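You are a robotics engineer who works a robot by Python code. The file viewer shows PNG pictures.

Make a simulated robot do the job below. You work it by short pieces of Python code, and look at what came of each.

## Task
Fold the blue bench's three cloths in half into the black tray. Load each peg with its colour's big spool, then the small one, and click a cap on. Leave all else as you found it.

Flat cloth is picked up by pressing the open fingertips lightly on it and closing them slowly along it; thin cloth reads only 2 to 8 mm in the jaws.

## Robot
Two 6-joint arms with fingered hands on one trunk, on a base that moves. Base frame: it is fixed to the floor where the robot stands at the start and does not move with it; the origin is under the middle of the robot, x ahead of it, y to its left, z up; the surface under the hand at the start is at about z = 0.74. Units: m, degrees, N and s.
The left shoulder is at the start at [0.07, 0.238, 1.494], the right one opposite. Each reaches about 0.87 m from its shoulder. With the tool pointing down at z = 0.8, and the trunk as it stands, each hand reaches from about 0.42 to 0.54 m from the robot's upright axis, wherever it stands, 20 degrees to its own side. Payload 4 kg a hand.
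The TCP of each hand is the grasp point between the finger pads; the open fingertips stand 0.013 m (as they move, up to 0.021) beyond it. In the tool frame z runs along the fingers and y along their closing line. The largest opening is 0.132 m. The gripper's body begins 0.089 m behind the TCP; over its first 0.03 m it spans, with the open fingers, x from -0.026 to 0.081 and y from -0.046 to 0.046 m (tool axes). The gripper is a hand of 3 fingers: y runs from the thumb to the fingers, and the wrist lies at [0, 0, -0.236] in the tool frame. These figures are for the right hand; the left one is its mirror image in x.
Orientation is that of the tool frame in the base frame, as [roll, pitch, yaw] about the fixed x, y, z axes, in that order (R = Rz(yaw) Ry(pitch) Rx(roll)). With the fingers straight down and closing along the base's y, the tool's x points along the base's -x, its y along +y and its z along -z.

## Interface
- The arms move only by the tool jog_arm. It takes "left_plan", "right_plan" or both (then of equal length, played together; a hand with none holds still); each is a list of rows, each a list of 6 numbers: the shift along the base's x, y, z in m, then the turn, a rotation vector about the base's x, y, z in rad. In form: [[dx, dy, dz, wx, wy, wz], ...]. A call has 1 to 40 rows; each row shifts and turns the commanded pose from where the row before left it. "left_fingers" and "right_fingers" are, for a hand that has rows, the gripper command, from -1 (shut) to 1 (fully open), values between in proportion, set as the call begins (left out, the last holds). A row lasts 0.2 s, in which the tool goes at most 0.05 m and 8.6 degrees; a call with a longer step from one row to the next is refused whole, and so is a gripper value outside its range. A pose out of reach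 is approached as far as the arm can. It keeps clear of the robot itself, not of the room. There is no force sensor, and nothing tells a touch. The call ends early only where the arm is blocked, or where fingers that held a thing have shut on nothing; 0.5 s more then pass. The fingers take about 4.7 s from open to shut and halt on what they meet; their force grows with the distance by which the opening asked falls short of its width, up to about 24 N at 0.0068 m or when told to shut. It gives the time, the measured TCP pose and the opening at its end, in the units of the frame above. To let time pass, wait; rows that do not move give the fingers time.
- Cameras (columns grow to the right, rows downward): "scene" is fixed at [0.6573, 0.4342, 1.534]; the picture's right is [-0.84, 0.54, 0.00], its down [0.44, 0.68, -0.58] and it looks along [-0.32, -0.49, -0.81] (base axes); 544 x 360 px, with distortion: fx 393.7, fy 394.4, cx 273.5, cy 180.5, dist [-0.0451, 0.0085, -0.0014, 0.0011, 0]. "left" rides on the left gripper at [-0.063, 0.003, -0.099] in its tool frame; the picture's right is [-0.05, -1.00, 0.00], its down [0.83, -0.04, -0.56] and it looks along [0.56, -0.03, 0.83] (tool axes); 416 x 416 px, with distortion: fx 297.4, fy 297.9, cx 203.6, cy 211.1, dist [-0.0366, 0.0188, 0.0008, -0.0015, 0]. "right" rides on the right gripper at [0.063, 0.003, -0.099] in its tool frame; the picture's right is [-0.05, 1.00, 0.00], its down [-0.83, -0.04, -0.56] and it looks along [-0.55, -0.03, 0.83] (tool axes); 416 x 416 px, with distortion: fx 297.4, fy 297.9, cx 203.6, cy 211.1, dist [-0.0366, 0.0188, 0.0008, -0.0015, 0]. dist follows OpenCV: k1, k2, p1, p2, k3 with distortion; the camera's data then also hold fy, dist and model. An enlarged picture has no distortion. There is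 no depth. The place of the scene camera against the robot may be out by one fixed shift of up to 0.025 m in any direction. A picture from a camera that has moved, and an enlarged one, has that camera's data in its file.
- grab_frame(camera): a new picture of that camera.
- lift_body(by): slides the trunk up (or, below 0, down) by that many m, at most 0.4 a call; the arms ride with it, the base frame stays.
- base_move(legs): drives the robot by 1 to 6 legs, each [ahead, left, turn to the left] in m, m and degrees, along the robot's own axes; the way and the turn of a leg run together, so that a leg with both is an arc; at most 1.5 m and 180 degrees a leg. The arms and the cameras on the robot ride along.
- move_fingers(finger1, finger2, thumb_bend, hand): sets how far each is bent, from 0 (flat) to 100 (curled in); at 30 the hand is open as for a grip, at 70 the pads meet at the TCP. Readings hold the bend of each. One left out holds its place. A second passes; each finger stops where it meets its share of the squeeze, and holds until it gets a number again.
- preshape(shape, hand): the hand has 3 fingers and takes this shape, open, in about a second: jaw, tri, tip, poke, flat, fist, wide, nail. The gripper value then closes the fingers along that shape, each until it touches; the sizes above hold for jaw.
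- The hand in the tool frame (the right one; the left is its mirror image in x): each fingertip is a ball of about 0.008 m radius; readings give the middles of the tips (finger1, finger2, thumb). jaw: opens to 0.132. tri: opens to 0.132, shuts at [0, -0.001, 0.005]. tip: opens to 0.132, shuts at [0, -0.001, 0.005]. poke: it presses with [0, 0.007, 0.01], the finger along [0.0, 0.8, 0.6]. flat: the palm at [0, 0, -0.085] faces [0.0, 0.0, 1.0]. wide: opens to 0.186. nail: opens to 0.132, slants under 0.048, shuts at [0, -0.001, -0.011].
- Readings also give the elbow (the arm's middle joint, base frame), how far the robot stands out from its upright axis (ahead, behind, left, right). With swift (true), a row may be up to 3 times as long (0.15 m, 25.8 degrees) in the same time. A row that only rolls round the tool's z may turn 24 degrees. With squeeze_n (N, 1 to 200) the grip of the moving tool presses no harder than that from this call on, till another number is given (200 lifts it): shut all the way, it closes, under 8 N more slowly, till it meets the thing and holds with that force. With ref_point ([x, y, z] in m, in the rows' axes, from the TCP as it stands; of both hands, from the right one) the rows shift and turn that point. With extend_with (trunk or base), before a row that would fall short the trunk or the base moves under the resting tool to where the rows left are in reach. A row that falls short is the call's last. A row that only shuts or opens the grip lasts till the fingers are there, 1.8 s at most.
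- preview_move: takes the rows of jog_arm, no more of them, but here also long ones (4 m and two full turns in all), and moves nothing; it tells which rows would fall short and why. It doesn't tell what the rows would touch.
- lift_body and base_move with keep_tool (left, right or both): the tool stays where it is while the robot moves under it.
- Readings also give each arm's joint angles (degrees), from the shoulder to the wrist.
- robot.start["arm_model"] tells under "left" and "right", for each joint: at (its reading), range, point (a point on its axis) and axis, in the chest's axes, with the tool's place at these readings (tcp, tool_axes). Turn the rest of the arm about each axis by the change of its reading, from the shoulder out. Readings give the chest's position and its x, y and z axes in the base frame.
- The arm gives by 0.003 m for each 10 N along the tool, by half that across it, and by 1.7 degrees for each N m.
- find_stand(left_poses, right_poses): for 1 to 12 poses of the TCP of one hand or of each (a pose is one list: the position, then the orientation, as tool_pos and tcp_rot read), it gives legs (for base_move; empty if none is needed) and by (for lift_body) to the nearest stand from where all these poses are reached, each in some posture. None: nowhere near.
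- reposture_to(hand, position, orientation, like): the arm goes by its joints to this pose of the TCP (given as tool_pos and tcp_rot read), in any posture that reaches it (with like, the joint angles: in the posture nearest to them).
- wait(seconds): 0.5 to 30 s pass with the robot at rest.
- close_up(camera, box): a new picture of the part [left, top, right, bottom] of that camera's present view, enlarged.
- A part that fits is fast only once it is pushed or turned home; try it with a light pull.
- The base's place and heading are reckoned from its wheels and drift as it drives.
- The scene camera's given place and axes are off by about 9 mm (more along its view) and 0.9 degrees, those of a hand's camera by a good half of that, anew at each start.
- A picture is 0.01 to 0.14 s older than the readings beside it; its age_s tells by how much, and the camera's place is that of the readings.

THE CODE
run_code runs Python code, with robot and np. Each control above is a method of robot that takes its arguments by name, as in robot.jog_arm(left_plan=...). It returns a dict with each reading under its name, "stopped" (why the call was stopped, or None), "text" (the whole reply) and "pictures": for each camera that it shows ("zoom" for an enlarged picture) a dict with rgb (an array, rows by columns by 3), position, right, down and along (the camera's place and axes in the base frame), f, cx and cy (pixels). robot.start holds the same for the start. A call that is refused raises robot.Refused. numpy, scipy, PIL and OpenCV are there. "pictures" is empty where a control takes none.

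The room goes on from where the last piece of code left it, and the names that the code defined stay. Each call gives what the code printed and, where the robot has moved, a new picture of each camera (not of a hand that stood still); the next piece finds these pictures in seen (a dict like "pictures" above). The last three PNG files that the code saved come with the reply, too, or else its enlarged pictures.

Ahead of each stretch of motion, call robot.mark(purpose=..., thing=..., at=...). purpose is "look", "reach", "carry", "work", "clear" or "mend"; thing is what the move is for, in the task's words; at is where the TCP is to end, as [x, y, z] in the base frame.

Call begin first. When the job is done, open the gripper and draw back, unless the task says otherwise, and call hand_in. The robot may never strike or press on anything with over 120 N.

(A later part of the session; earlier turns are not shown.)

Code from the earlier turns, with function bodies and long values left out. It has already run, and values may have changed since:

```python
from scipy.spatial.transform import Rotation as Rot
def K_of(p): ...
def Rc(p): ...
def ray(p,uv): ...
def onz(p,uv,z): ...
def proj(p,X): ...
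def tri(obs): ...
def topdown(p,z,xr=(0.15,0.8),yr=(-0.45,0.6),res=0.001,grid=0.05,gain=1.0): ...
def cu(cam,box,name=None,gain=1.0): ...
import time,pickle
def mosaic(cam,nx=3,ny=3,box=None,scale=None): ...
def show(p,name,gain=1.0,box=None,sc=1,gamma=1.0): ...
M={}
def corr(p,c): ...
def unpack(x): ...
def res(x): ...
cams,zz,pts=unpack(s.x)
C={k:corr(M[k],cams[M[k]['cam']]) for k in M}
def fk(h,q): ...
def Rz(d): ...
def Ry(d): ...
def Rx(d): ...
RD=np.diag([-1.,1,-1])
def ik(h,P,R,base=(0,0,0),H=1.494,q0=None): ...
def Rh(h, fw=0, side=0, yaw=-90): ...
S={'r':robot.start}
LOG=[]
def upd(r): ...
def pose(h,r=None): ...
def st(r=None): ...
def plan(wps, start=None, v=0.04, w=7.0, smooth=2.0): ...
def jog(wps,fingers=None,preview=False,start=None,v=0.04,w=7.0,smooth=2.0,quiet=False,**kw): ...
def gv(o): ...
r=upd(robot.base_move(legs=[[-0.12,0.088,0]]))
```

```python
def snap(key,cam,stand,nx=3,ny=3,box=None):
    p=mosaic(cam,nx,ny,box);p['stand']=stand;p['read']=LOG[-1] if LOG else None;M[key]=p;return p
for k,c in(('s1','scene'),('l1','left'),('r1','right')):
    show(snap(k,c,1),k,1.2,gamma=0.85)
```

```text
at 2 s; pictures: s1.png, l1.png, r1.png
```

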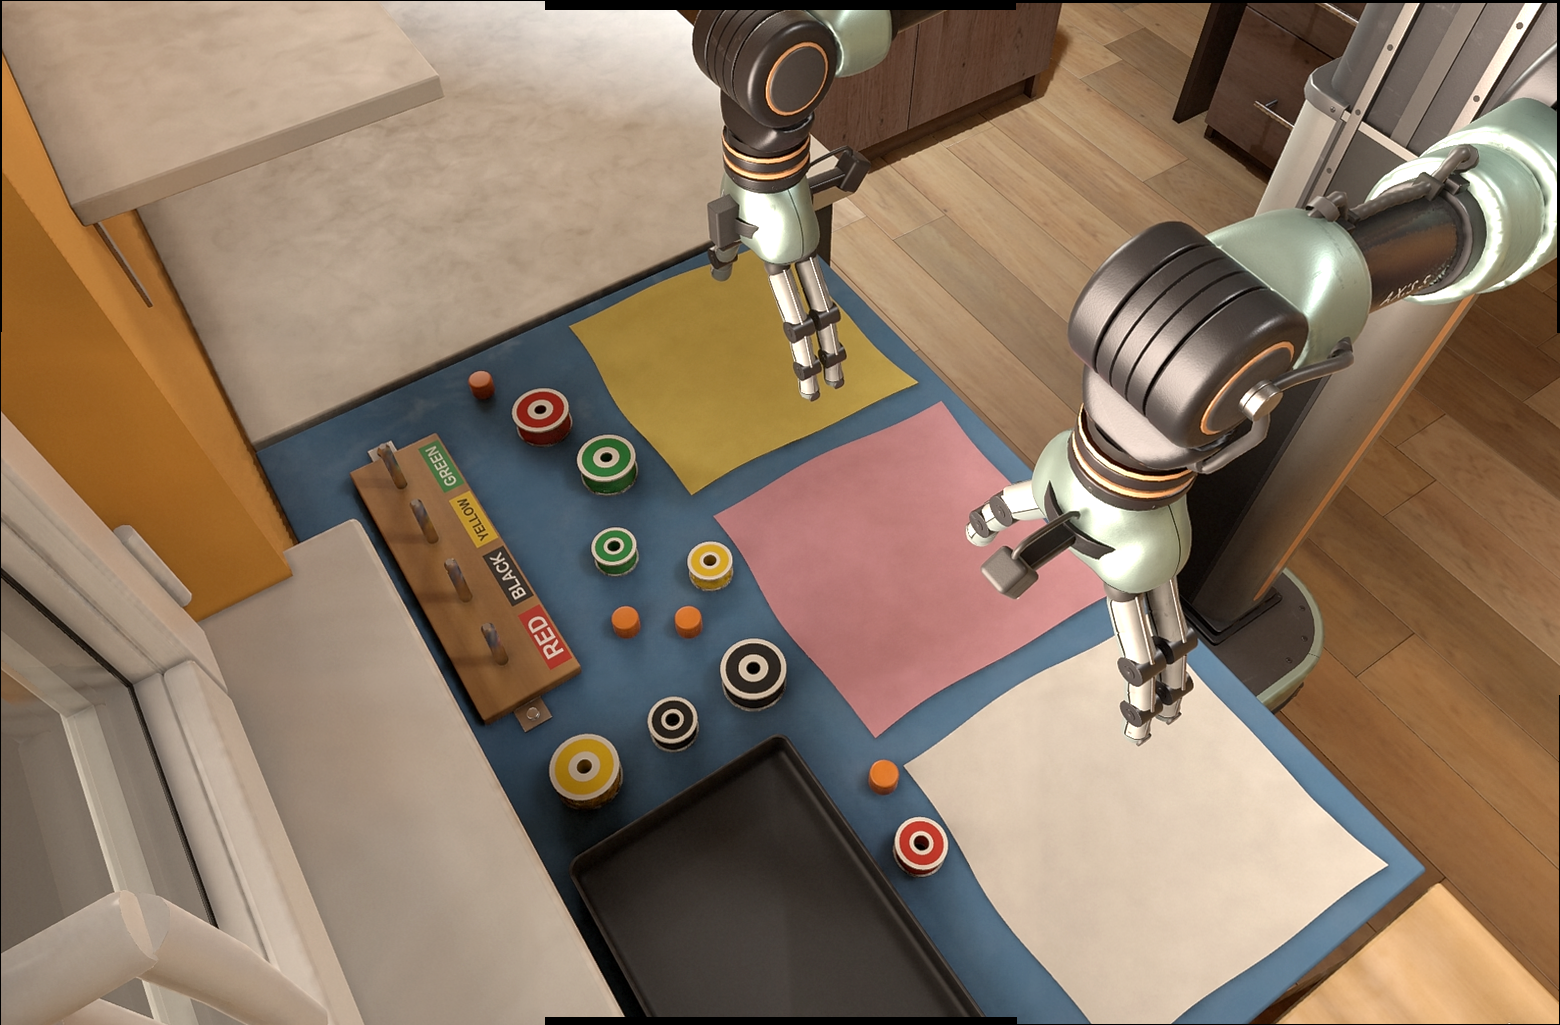

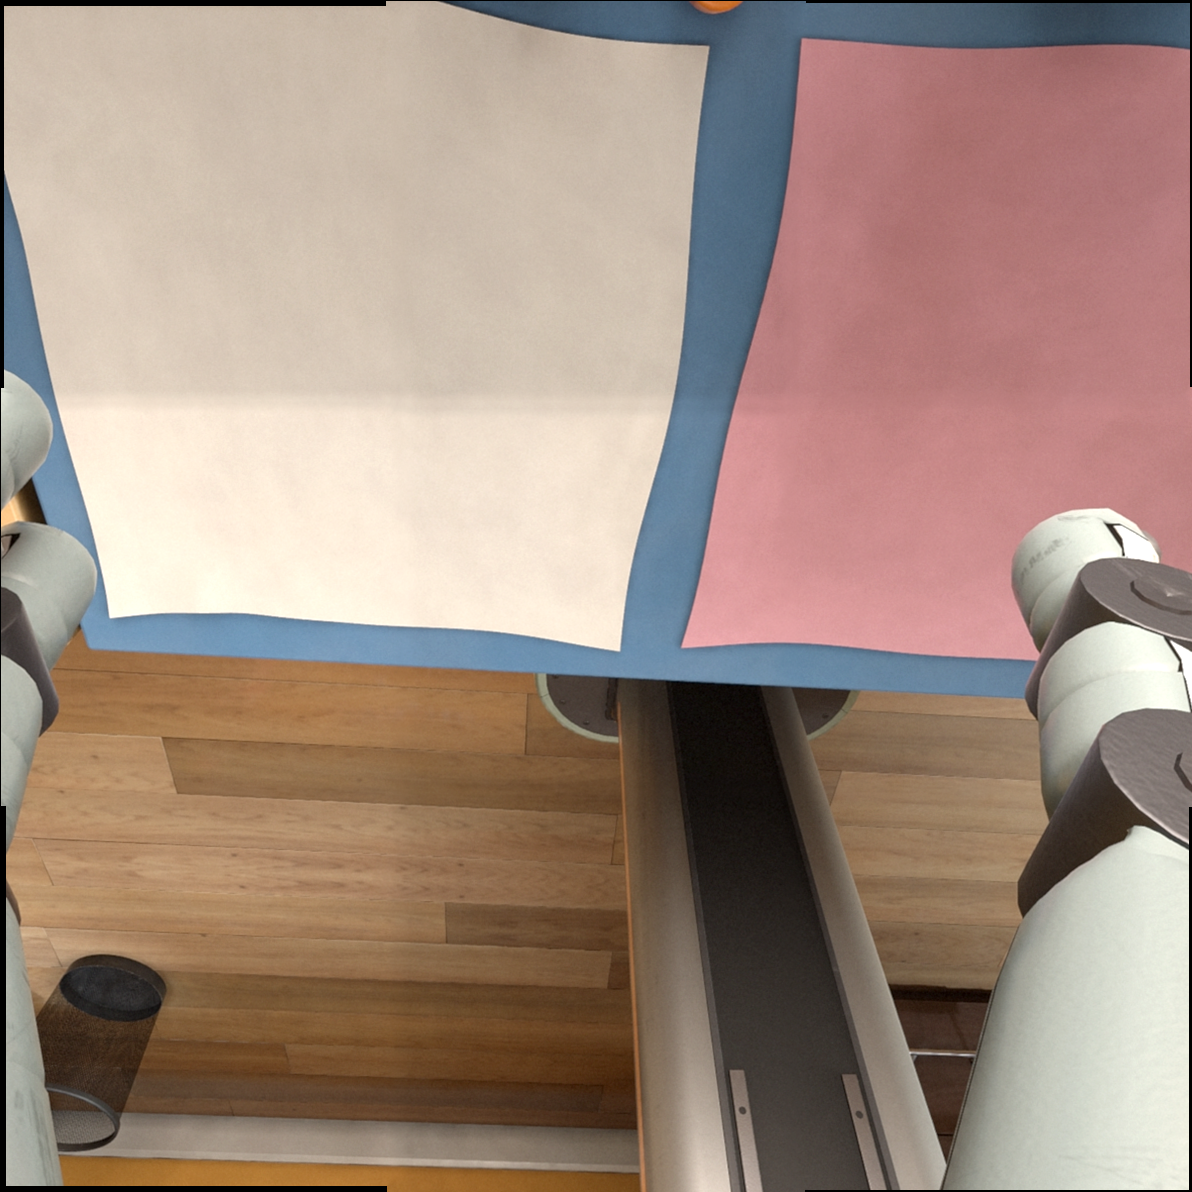

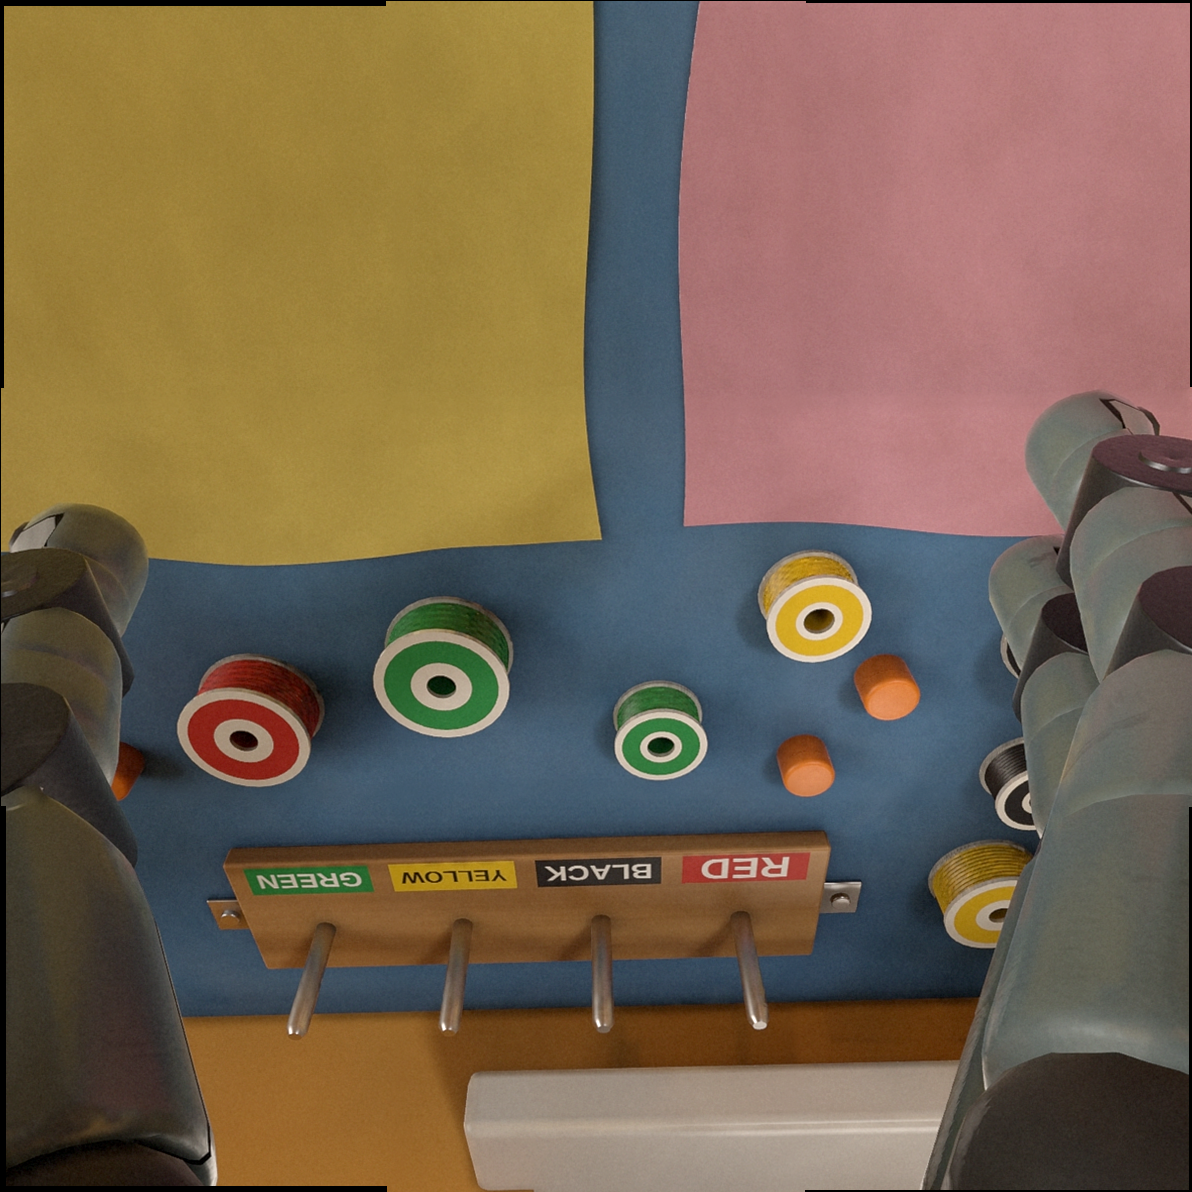

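```python
wp=[{'left':((0.3065,0.191,0.945),Rh('left')),'right':((0.301,-0.019,0.945),Rh('right'))}]
r=jog(wp,preview=True)
```

```text
15 rows: left hand would fall short: row 4, 5, 6, 7, 8, 9, 10, 11, 12, 13, 14 (row 4: the arm would meet the robot's body; short by 0.008 m and 6.0 degrees; no clear posture reaches the last pose from here; it does with the base -0.071 m ahead and -0.071 to the left; it does with the tool turned by [-30.0, 0.0, 0.0] degrees about the base axes; with extend_with the robot looks for a place from which the rows are in reach)
right hand would fall short: row 3, 4, 5, 6, 7, 8, 9, 10, 11, 12, 13, 14 (row 3: the arm would meet the robot's body; short by 0.006 m and 7.0 degrees; no clear posture reaches the last pose from here; it does with the base 0.0 m ahead and 0.1 to the left; it does with the tool turned by [21.0, 21.0, 0.0] degrees about the base axes; with extend_with the robot looks for a place from which the rows are in reach)
left fingertips at the last pose, as now bent (base frame): [[0.38, 0.179, 0.94], [0.38, 0.203, 0.94], [0.231, 0.191, 0.941]]
right fingertips at the last pose, as now bent (base frame): [[0.375, -0.007, 0.94], [0.375, -0.031, 0.94], [0.226, -0.02, 0.941]]
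at 2 s; pictures: scene
```

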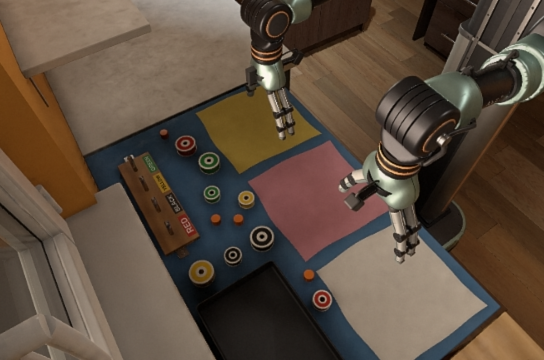

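```python
import re
def prow(h,P,R,frm=None):
    P0,R0=frm or pose(h)
    return np.r_[np.array(P)-P0,Rot.from_matrix(R@R0.T).as_rotvec()].round(6).tolist()
def pv(**k):
    a={}
    for h,l in k.items():
        cur=pose(h);rows=[]
        for P,R in l: rows.append(prow(h,P,R,cur));cur=(np.array(P),R)
        a[h+'_plan']=rows
    return robot.preview_move(**a)
t0=time.time()
bx,by,bh=S['r']['robot x, y, heading']
for dx,z in ((0.42,0.90),(0.42,1.0),(0.50,0.95),(0.55,1.05),(0.62,1.2)):
    l=[((bx+dx,by-0.24,z),Rh('right'))]+[((bx+dx,by-y,z),Rh('right')) for y in np.arange(0.20,-0.01,-0.02)]
    r=pv(right=l);print(dx,z,r['text'][:260].split('\n')[0])
    print('   ',[ik('right',P,R,(bx,by,bh))[0][[0,1,3]].tolist() for P,R in l[1:8]])
print(time.time()-t0,r.keys())
```

```text
0.42 0.9 right hand would fall short: row 4, 5, 6, 7, 8, 9, 10, 11, 12 (row 4: the arm would meet the robot's body; short by 0.011 m and 0.0 degrees; no clear posture reaches the last pose from here; it does with the base 0.0 m ahead and 0.2 to the left; with extend_wi
    [[0.3, -5.4, 87.8], [0.4, -8.5, 87.3], [0.5, -11.6, 86.6], [0.6, -14.5, 85.6], [0.8, -17.4, 84.4], [1.1, -20.1, 82.9], [1.4, -22.7, 81.2]]
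0.42 1.0 right hand would fall short: row 3, 4, 5, 6, 7, 8, 9, 10, 11, 12 (row 3: the arm would meet the robot's body; short by 0.01 m and 0.0 degrees; no clear posture reaches the last pose from here; it does with the base 0.0 m ahead and 0.2 to the left; with extend_
    [[0.9, -7.3, 105.3], [0.8, -11.6, 104.8], [0.6, -15.7, 104.0], [0.5, -19.7, 103.1], [0.5, -23.0, 101.8], [1.9, -23.0, 99.4], [3.3, -23.0, 96.9]]
0.5 0.95 right hand would fall short: row 4, 5, 6, 7, 8, 9, 10, 11, 12 (row 4: the arm would meet the robot's body; short by 0.006 m and 0.0 degrees; no clear posture reaches the last pose from here; it does with the base 0.0 m ahead and 0.2 to the left; with extend_wi
    [[14.5, -4.8, 79.5], [14.7, -7.5, 78.9], [14.9, -10.3, 78.1], [15.1, -12.9, 77.1], [15.4, -15.5, 75.8], [15.9, -17.9, 74.3], [16.4, -20.3, 72.4]]
0.55 1.05 right hand would fall short: row 5, 6, 7, 8, 9, 10, 11, 12 (row 5: the arm would meet the robot's body; short by 0.007 m and 0.0 degrees; no clear posture reaches the last pose from here; it does with the base -0.071 m ahead and 0.071 to the left and the trunk
    [[25.8, -4.9, 81.4], [25.9, -7.7, 80.9], [26.1, -10.5, 80.1], [26.3, -13.2, 79.1], [26.6, -15.9, 77.8], [27.0, -18.4, 76.3], [27.5, -20.8, 74.5]]
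0.62 1.2 right hand would fall short: row 1, 2, 3, 4, 5, 6, 7, 8, 9, 10, 11, 12 (row 1: joint 5 at its end (1 is at the shoulder); short by 0.093 m and 24.0 degrees; no clear posture reaches the last pose from here; it does with the base 0.0 m ahead and 0.45 to the lef
    [[49.9, -4.3, 65.9], [50.0, -6.8, 65.7], [50.1, -9.2, 65.4], [50.2, -11.6, 65.0], [50.4, -14.0, 64.5], [50.7, -16.2, 63.9], [51.0, -18.4, 63.1]]
4.666355848312378 dict_keys(['stopped', 'text', 'right hand would fall short', 'right fingertips at the last pose, as now bent (base frame)', 'pictures'])
at 2 s; pictures: scene
```

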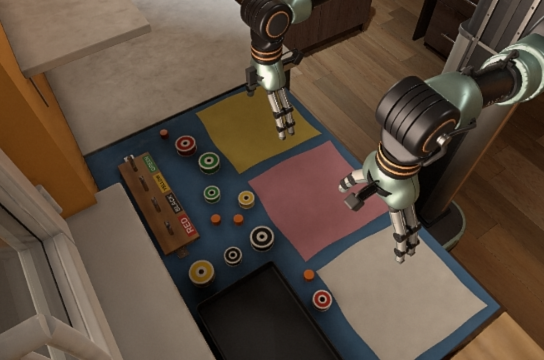

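```python
def world(h,q,r=None):
    r=r or S['r'];p,R,pts=fk(h,q);A=np.array(r['chest axes']).T
    return np.array(r['chest position'])+A@p,A@R
print(world('right',S['r']['right_joint angles'])[0],pose('right')[0])
for h in ('right',):
  for j1,j4 in ((0,80),(15,45),(25,35),(35,35),(45,35),(55,35),(65,35),(35,70),(50,70)):
    qs=[np.array([j1,j2,0,j4,0,-60,0.]) for j2 in np.arange(-4,-23.1,-1)]
    r=pv(**{h:[world(h,q) for q in qs]})
    t=r['text'].split('\n')[0]
    m=re.search(r'\(row (\d+): ([^;]*);',t)
    print(h,j1,j4,(qs[int(m.group(1))-1][1],m.group(2)) if m else t)
print(onz(C['s0'],[(1175,122),(1215,135),(1280,178),(1035,95),(850,165)],0))
```

```text
[ 0.3428 -0.0795  0.9088] [ 0.3442 -0.079   0.9069]
right 0 80 (np.float64(-11.0), "the arm would meet the robot's body")
right 15 45 (np.float64(-11.0), "the arm would meet the robot's body")
right 25 35 (np.float64(-13.0), "the arm would meet the robot's body")
right 35 35 (np.float64(-16.0), "the arm would meet the robot's body")
right 45 35 (np.float64(-19.0), "the arm would meet the robot's body")
right 55 35 (np.float64(-21.0), "the arm would meet the robot's body")
right 65 35 (np.float64(-23.0), "the arm would meet the robot's body")
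right 35 70 (np.float64(-16.0), "the arm would meet the robot's body")
right 50 70 (np.float64(-20.0), "the arm would meet the robot's body")
[[-1.2736 -0.8419  0.    ]
 [-1.3142 -0.7567  0.    ]
 [-1.3198 -0.5705  0.    ]
 [-1.0748 -1.0995  0.    ]
 [-0.5617 -1.1335  0.    ]]
at 2 s; pictures: scene
```

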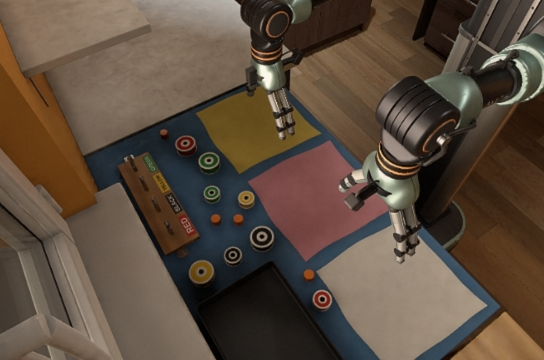

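```python
def j2lim(j1): return np.interp(j1,[15,25,35,45,55,65],[-10,-12,-15,-18,-20,-22])
def chk(h,P,R,base,H):
    q,e=ik(h,P,R,base,H)
    return f"q {q[[0,1,3,4,5,6]]} err {e} j2margin {q[1]-j2lim(q[0]):.1f}"
for bp,bl,H in ((-0.27,-0.12,1.28),(-0.29,-0.12,1.25),(-0.30,-0.13,1.22)):
    print(bp,bl,H)
    for nm,bx,x,z,fw,sd in (('pick',bp,0.305,0.755,0,0),('up1',bp,0.305,0.80,0,0),('up',bp,0.305,0.90,0,0),('up',bp,0.335,0.90,0,0),('up',bp,0.40,0.90,20,0),('mid',bl,0.56,0.90,25,0),('far',bl,0.645,0.875,30,0),('l2',bl,0.6,0.81,30,0),('lay',bl,0.53,0.765,30,0),('lay',bl,0.53,0.765,20,0),('lay',bl,0.53,0.765,20,5),('ret',bl,0.50,0.85,20,5)):
        print('   ',nm,x,z,fw,sd,chk('right',(x,-0.105,z),Rh('right',fw,sd),(bx,0,0),H))
```

```text
-0.27 -0.12 1.28
    pick 0.305 0.755 0 0 q [ 32.4 -14.2  54.1 -11.9 -87.5   8.3] err 0.0 j2margin 0.0
    up1 0.305 0.8 0 0 q [ 31.7 -15.4  63.2 -13.1 -95.8   6.9] err 0.0 j2margin -1.4
    up 0.305 0.9 0 0 q [  34.8  -17.7   76.   -15.6 -111.5    4.6] err 0.0 j2margin -2.8
    up 0.335 0.9 0 0 q [  41.   -15.8   65.9  -12.4 -107.8    6.7] err 0.0 j2margin 1.0
    up 0.4 0.9 20 0 q [ 37.  -16.5  70.  -15.8 -87.9   5.6] err 0.0 j2margin -0.9
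    mid 0.56 0.9 25 0 q [ 34.7 -16.9  72.2 -16.8 -82.8   5.2] err 0.0 j2margin -2.0
    far 0.645 0.875 30 0 q [ 51.6 -12.7  37.4 -13.6 -60.4  11.6] err 0.0 j2margin 6.6
    l2 0.6 0.81 30 0 q [ 38.9 -13.5  47.7 -15.8 -58.   10.7] err 0.0 j2margin 2.7
    lay 0.53 0.765 30 0 q [ 22.7 -15.6  64.8 -18.2 -58.6   7.7] err 0.0 j2margin -4.1
    lay 0.53 0.765 20 0 q [ 31.  -14.3  55.5 -15.2 -67.7   8.7] err 0.0 j2margin -0.5
    lay 0.53 0.765 20 5 q [ 30.4 -12.2  57.1  -7.5 -67.8   5.1] err 0.0 j2margin 1.4
    ret 0.5 0.85 20 5 q [ 24.5 -15.8  80.9 -10.8 -85.7   2.1] err 0.0 j2margin -3.9
-0.29 -0.12 1.25
    pick 0.305 0.755 0 0 q [ 36.8 -14.   52.4 -11.2 -90.2   8.5] err 0.0 j2margin 1.5
    up1 0.305 0.8 0 0 q [ 36.6 -15.   60.8 -12.1 -98.2   7.3] err 0.0 j2margin 0.5
    up 0.305 0.9 0 0 q [  40.6  -16.9   72.   -13.9 -113.4    5.6] err 0.0 j2margin -0.2
    up 0.335 0.9 0 0 q [  47.1  -15.    61.   -10.8 -108.9    7.6] err 0.0 j2margin 3.4
    up 0.4 0.9 20 0 q [ 42.7 -15.8  65.9 -14.5 -89.5   6.4] err 0.0 j2margin 1.5
    mid 0.56 0.9 25 0 q [ 36.3 -17.5  75.1 -17.2 -87.2   4.5] err 0.0 j2margin -2.1
    far 0.645 0.875 30 0 q [ 51.1 -13.2  43.7 -13.5 -66.1  10.4] err 0.0 j2margin 6.0
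    l2 0.6 0.81 30 0 q [ 38.2 -14.2  54.3 -15.7 -63.7   9.2] err 0.0 j2margin 1.8
    lay 0.53 0.765 30 0 q [ 22.2 -16.6  70.7 -18.4 -63.9   6. ] err 0.0 j2margin -5.2
    lay 0.53 0.765 20 0 q [ 30.4 -15.2  61.8 -15.6 -73.3   7.4] err 0.0 j2margin -1.6
    lay 0.53 0.765 20 5 q [ 29.8 -12.9  63.3  -8.  -73.4   4.5] err 0.0 j2margin 0.5
    ret 0.5 0.85 20 5 q [ 25.8 -16.6  84.4 -11.5 -90.4   1.7] err 0.0 j2margin -4.4
-0.3 -0.13 1.22
    pick 0.305 0.755 0 0 q [ 39.  -14.2  54.1 -11.  -94.1   8.3] err 0.0 j2margin 2.0
    up1 0.305 0.8 0 0 q [  39.5  -15.1   61.3  -11.8 -101.7    7.3] err 0.0 j2margin 1.3
    up 0.305 0.9 0 0 q [  45.   -16.6   69.5  -13.  -115.     6.3] err 4.8 j2margin 1.4
    up 0.335 0.9 0 0 q [  51.2  -14.8   59.1   -9.8 -111.1    8.1] err 0.0 j2margin 4.4
    up 0.4 0.9 20 0 q [ 46.7 -15.6  64.5 -13.9 -92.1   6.6] err 0.0 j2margin 2.7
    mid 0.56 0.9 25 0 q [ 40.2 -17.3  74.1 -16.7 -90.2   4.7] err 0.0 j2margin -0.7
    far 0.645 0.875 30 0 q [ 54.7 -13.1  42.6 -12.8 -68.5  10.3] err 0.0 j2margin 6.8
    l2 0.6 0.81 30 0 q [ 40.8 -14.3  55.3 -15.3 -67.3   8.8] err 0.0 j2margin 2.4
    lay 0.53 0.765 30 0 q [ 24.4 -17.1  72.9 -18.3 -68.2   5.3] err 0.0 j2margin -5.2
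    lay 0.53 0.765 20 0 q [ 32.7 -15.4  63.5 -15.4 -77.3   7. ] err 0.0 j2margin -1.1
    lay 0.53 0.765 20 5 q [ 32.1 -13.1  65.   -8.  -77.5   4.5] err 0.0 j2margin 1.0
    ret 0.5 0.85 20 5 q [ 29.4 -16.7  84.5 -11.5 -94.1   1.9] err 0.0 j2margin -3.4
at 2 s; pictures: none, as the robot has not moved
```

```python
r=upd(robot.base_move(legs=[[-0.172,0,0]]));st()
wp=[{'left':((0.29,0.245,1.03),Rh('left',yaw=-55)),'right':((0.29,-0.07,1.02),Rh('right',yaw=-55))},
    {'left':((0.3065,0.192,1.04),Rh('left')),'right':((0.301,-0.02,1.04),Rh('right'))}]
r=jog(wp,preview=True)
```

```text
t 4.1 stopped None base [-0.2916, 0.089, -0.1] chest [-0.2889, 0.087, 1.4941]
  left [0.1955, 0.2786, 0.9782] [180.0, -0.2, -179.9] open 0.1319 q [12.9, -7.4, 0.0, 86.9, -7.3, -99.9, 90.4]
  right [0.1716, -0.0784, 0.9069] [179.9, -0.1, -179.9] open 0.1319 q [8.7, -9.9, 0.0, 78.7, -9.8, -87.6, -88.0]
15 rows: every row is in reach
left fingertips at the last pose, as now bent (base frame): [[0.38, 0.18, 1.036], [0.38, 0.204, 1.036], [0.231, 0.192, 1.037]]
right fingertips at the last pose, as now bent (base frame): [[0.375, -0.008, 1.035], [0.375, -0.032, 1.035], [0.226, -0.02, 1.036]]
at 4 s; pictures: scene, right, left
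```

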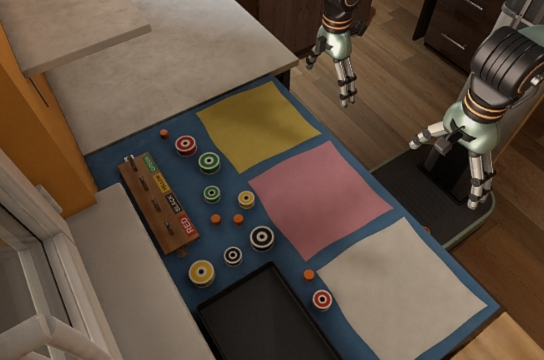

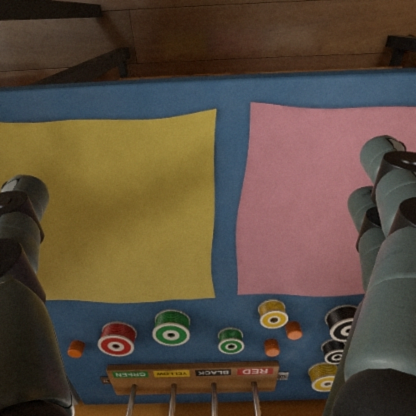

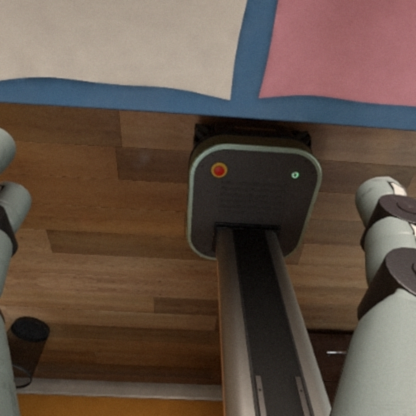

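```python
for k,c in(('s2','scene'),('l2','left'),('r2','right')):
    show(snap(k,c,2),k,1.3,gamma=0.75)
```

```text
at 4 s; pictures: s2.png, l2.png, r2.png
```

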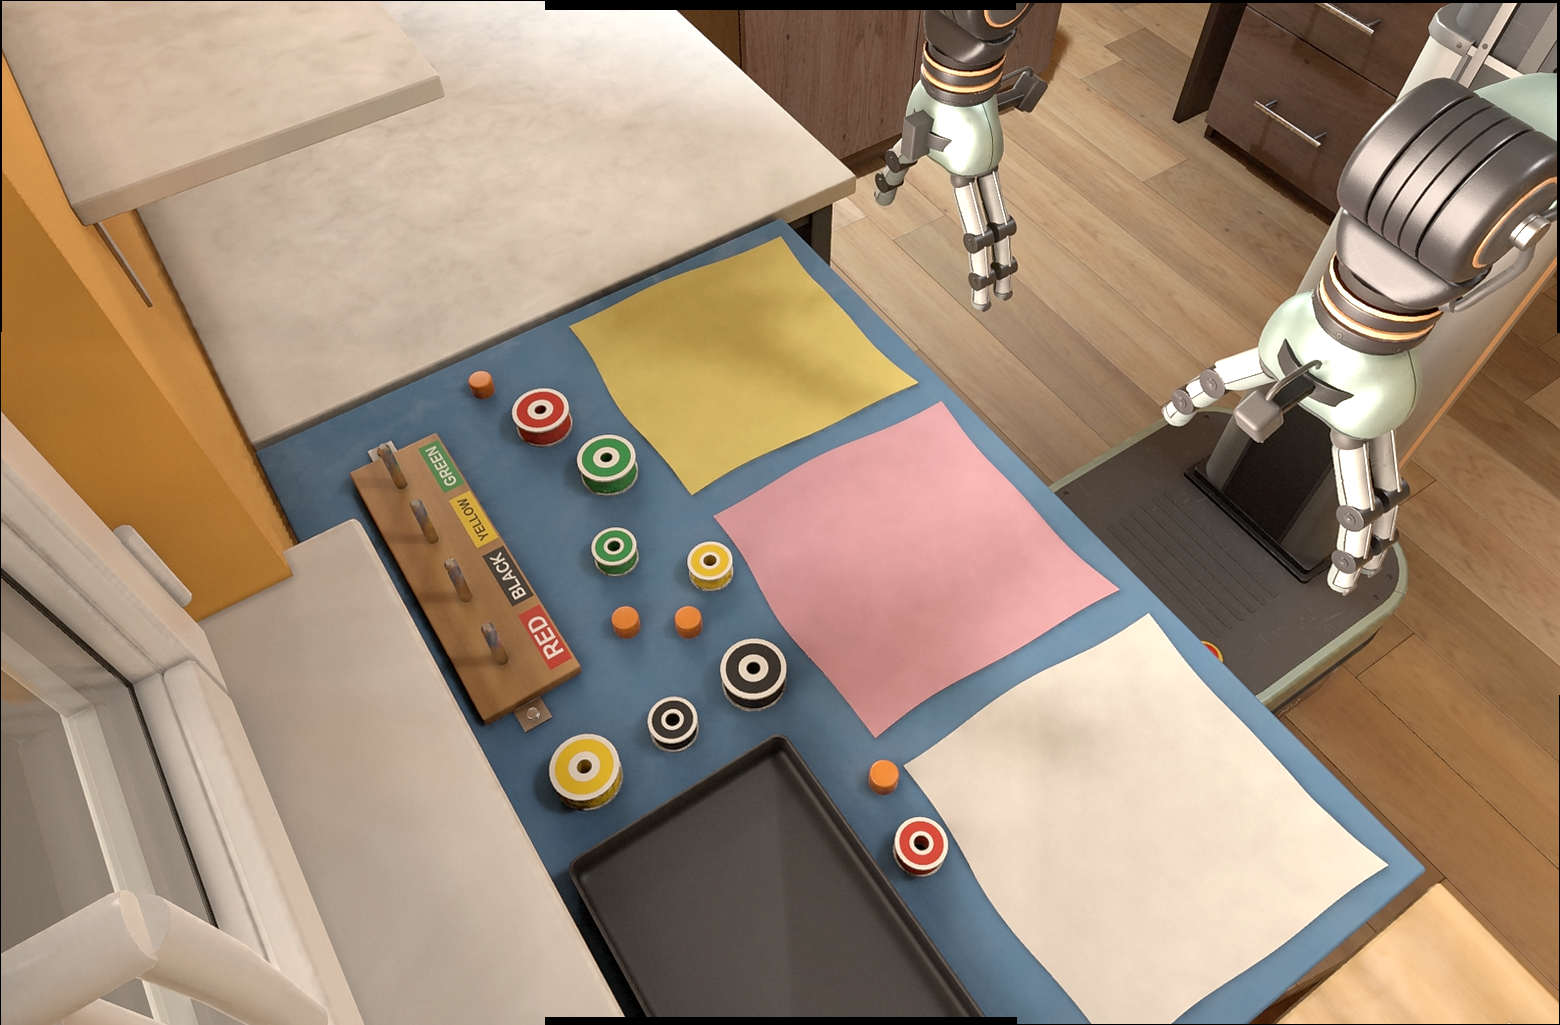

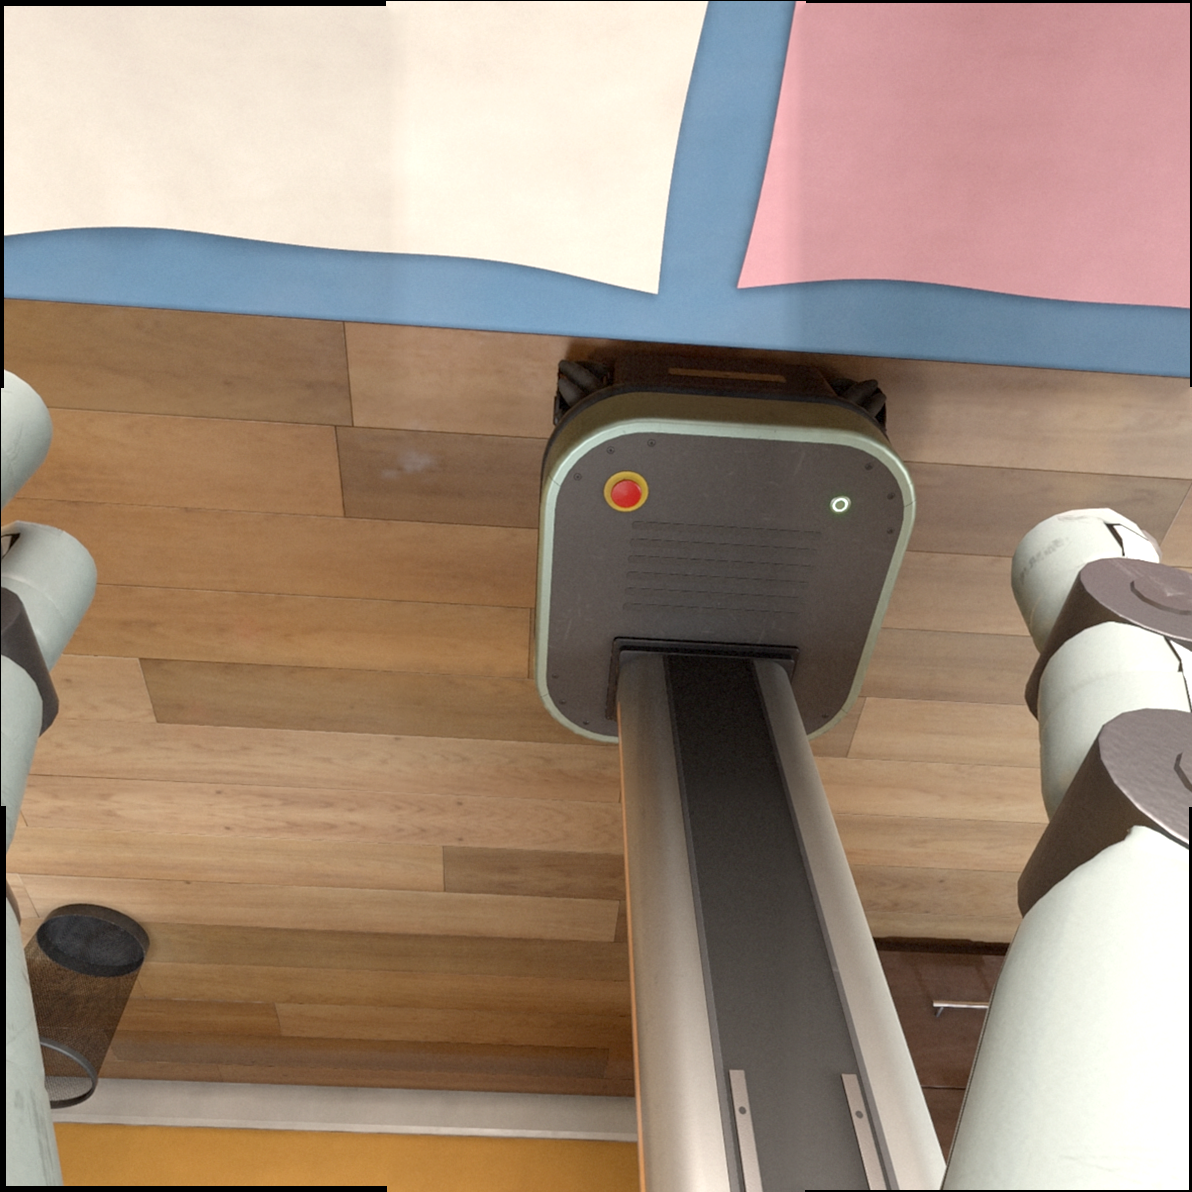

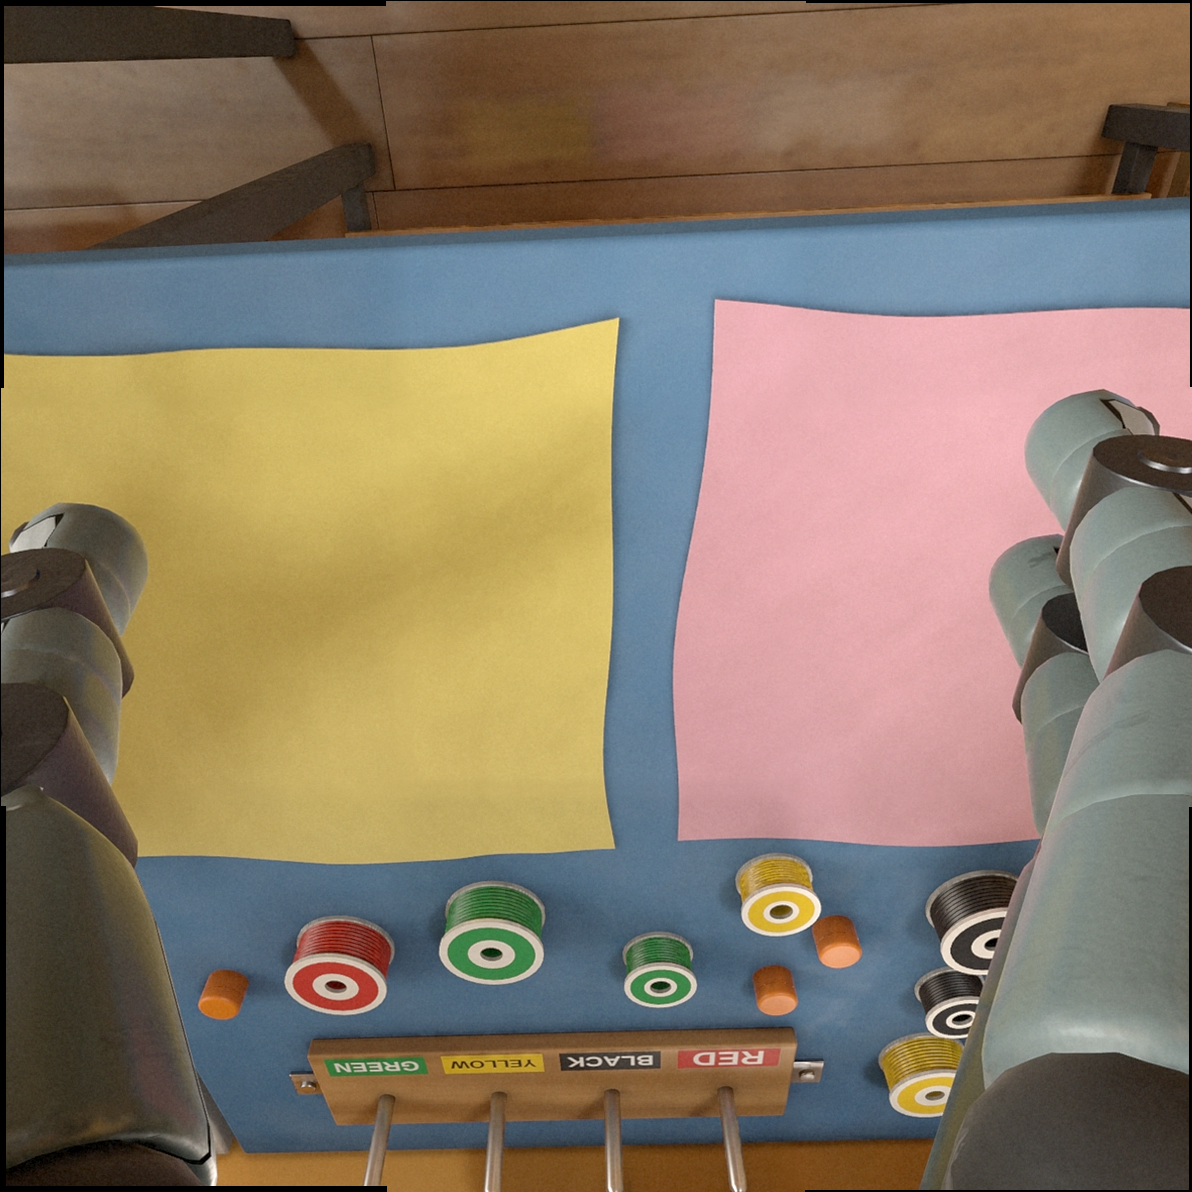

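```python
C={k:corr(M[k],cams[M[k]['cam']]) for k in M}
print('legs',onz(C['r2'],[(293,20),(293,55),(372,145),(374,178),(1110,105),(1103,137)],0))
for z in (0.1,0.15,0.2,0.3): print('shelf',z,onz(C['r2'],[(346,234),(1150,195)],z))
print('estop',tri([(C['l2'],(626,492)),(C['s2'],(1210,655))]))
for z in (0.25,):
    print('base',onz(C['l2'],[(750,425),(540,580),(900,570),(620,742)],z)-np.array([-0.2916,0.089,0]))
print('wheel',onz(C['l2'],[(560,362),(880,382)],0.08)-np.array([-0.2916,0.089,0]))
r=jog(wp,fingers={'left':gv(0.05),'right':gv(0.05)})
print(r['left_fingertips'],r['right_fingertips'],r['left_bend'])
```

```text
legs [[ 0.0694 -0.3632  0.    ]
 [ 0.0981 -0.3702  0.    ]
 [ 0.1815 -0.3053  0.    ]
 [ 0.2128 -0.309   0.    ]
 [ 0.1825  0.469   0.    ]
 [ 0.2117  0.4704  0.    ]]
shelf 0.1 [[ 0.2517 -0.3237  0.1   ]
 [ 0.2547  0.4778  0.1   ]]
shelf 0.15 [[ 0.244  -0.3099  0.15  ]
 [ 0.2468  0.4475  0.15  ]]
shelf 0.2 [[ 0.2362 -0.2962  0.2   ]
 [ 0.2389  0.4173  0.2   ]]
shelf 0.3 [[ 0.2207 -0.2687  0.3   ]
 [ 0.223   0.3568  0.3   ]]
estop (array([-0.1229,  0.2181,  0.2983]), [0.0059, 0.0059])
base [[ 0.2332 -0.002   0.25  ]
 [ 0.0298  0.2105  0.25  ]
 [ 0.0685 -0.2056  0.25  ]
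 [-0.2196  0.0956  0.25  ]]
wheel [[ 0.2337  0.2001  0.08  ]
 [ 0.2324 -0.1903  0.08  ]]
t 8.2 stopped None base [-0.2915, 0.0891, -0.1] chest [-0.2858, 0.087, 1.4941]
  left [0.3063, 0.1924, 1.041] [-179.9, -0.1, 90.0] open 0.0493 q [37.2, -15.4, 0.0, 59.7, -12.4, -97.6, 7.6]
  right [0.3002, -0.0204, 1.0401] [-179.7, 0.0, 90.0] open 0.0504 q [35.6, -15.1, 0.0, 62.3, -12.4, -98.7, 7.2]
   15 rows; left err mm [-0.2  0.4  1. ] deg [0.1 0.1 0. ]
   15 rows; right err mm [-0.8 -0.4  0.1] deg [-0.   0.3 -0. ]
[[-0.0128, 0.0331, 0.005], [0.0127, 0.0327, 0.0048], [-0.0002, -0.0338, 0.0036]] [[0.0121, 0.0328, 0.0051], [-0.0116, 0.0331, 0.0053], [0.0001, -0.0342, 0.0038]] [55.0, 55.0, 55.0]
at 8 s; pictures: scene, right, left
```

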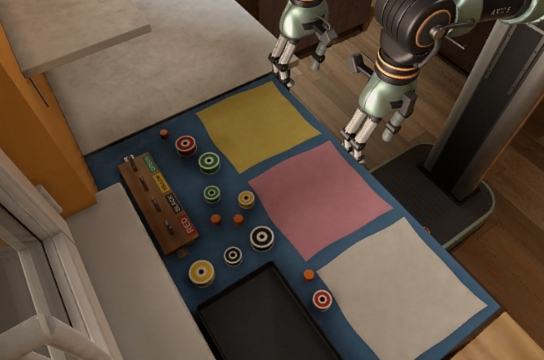

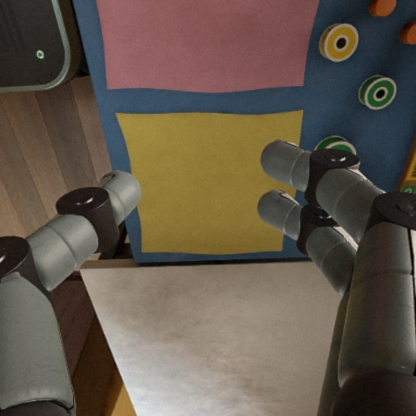

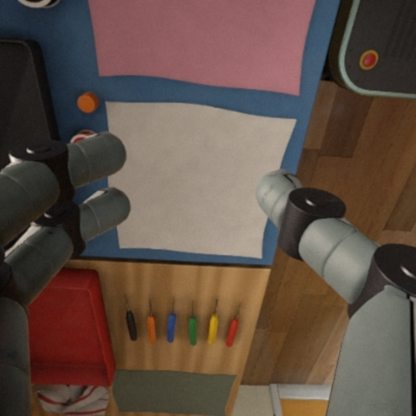

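```python
for k,c in(('s3','scene'),('l3','left'),('r3','right')):
    show(snap(k,c,2),k,1.3,gamma=0.8)
```

```text
at 8 s; pictures: s3.png, l3.png, r3.png
```

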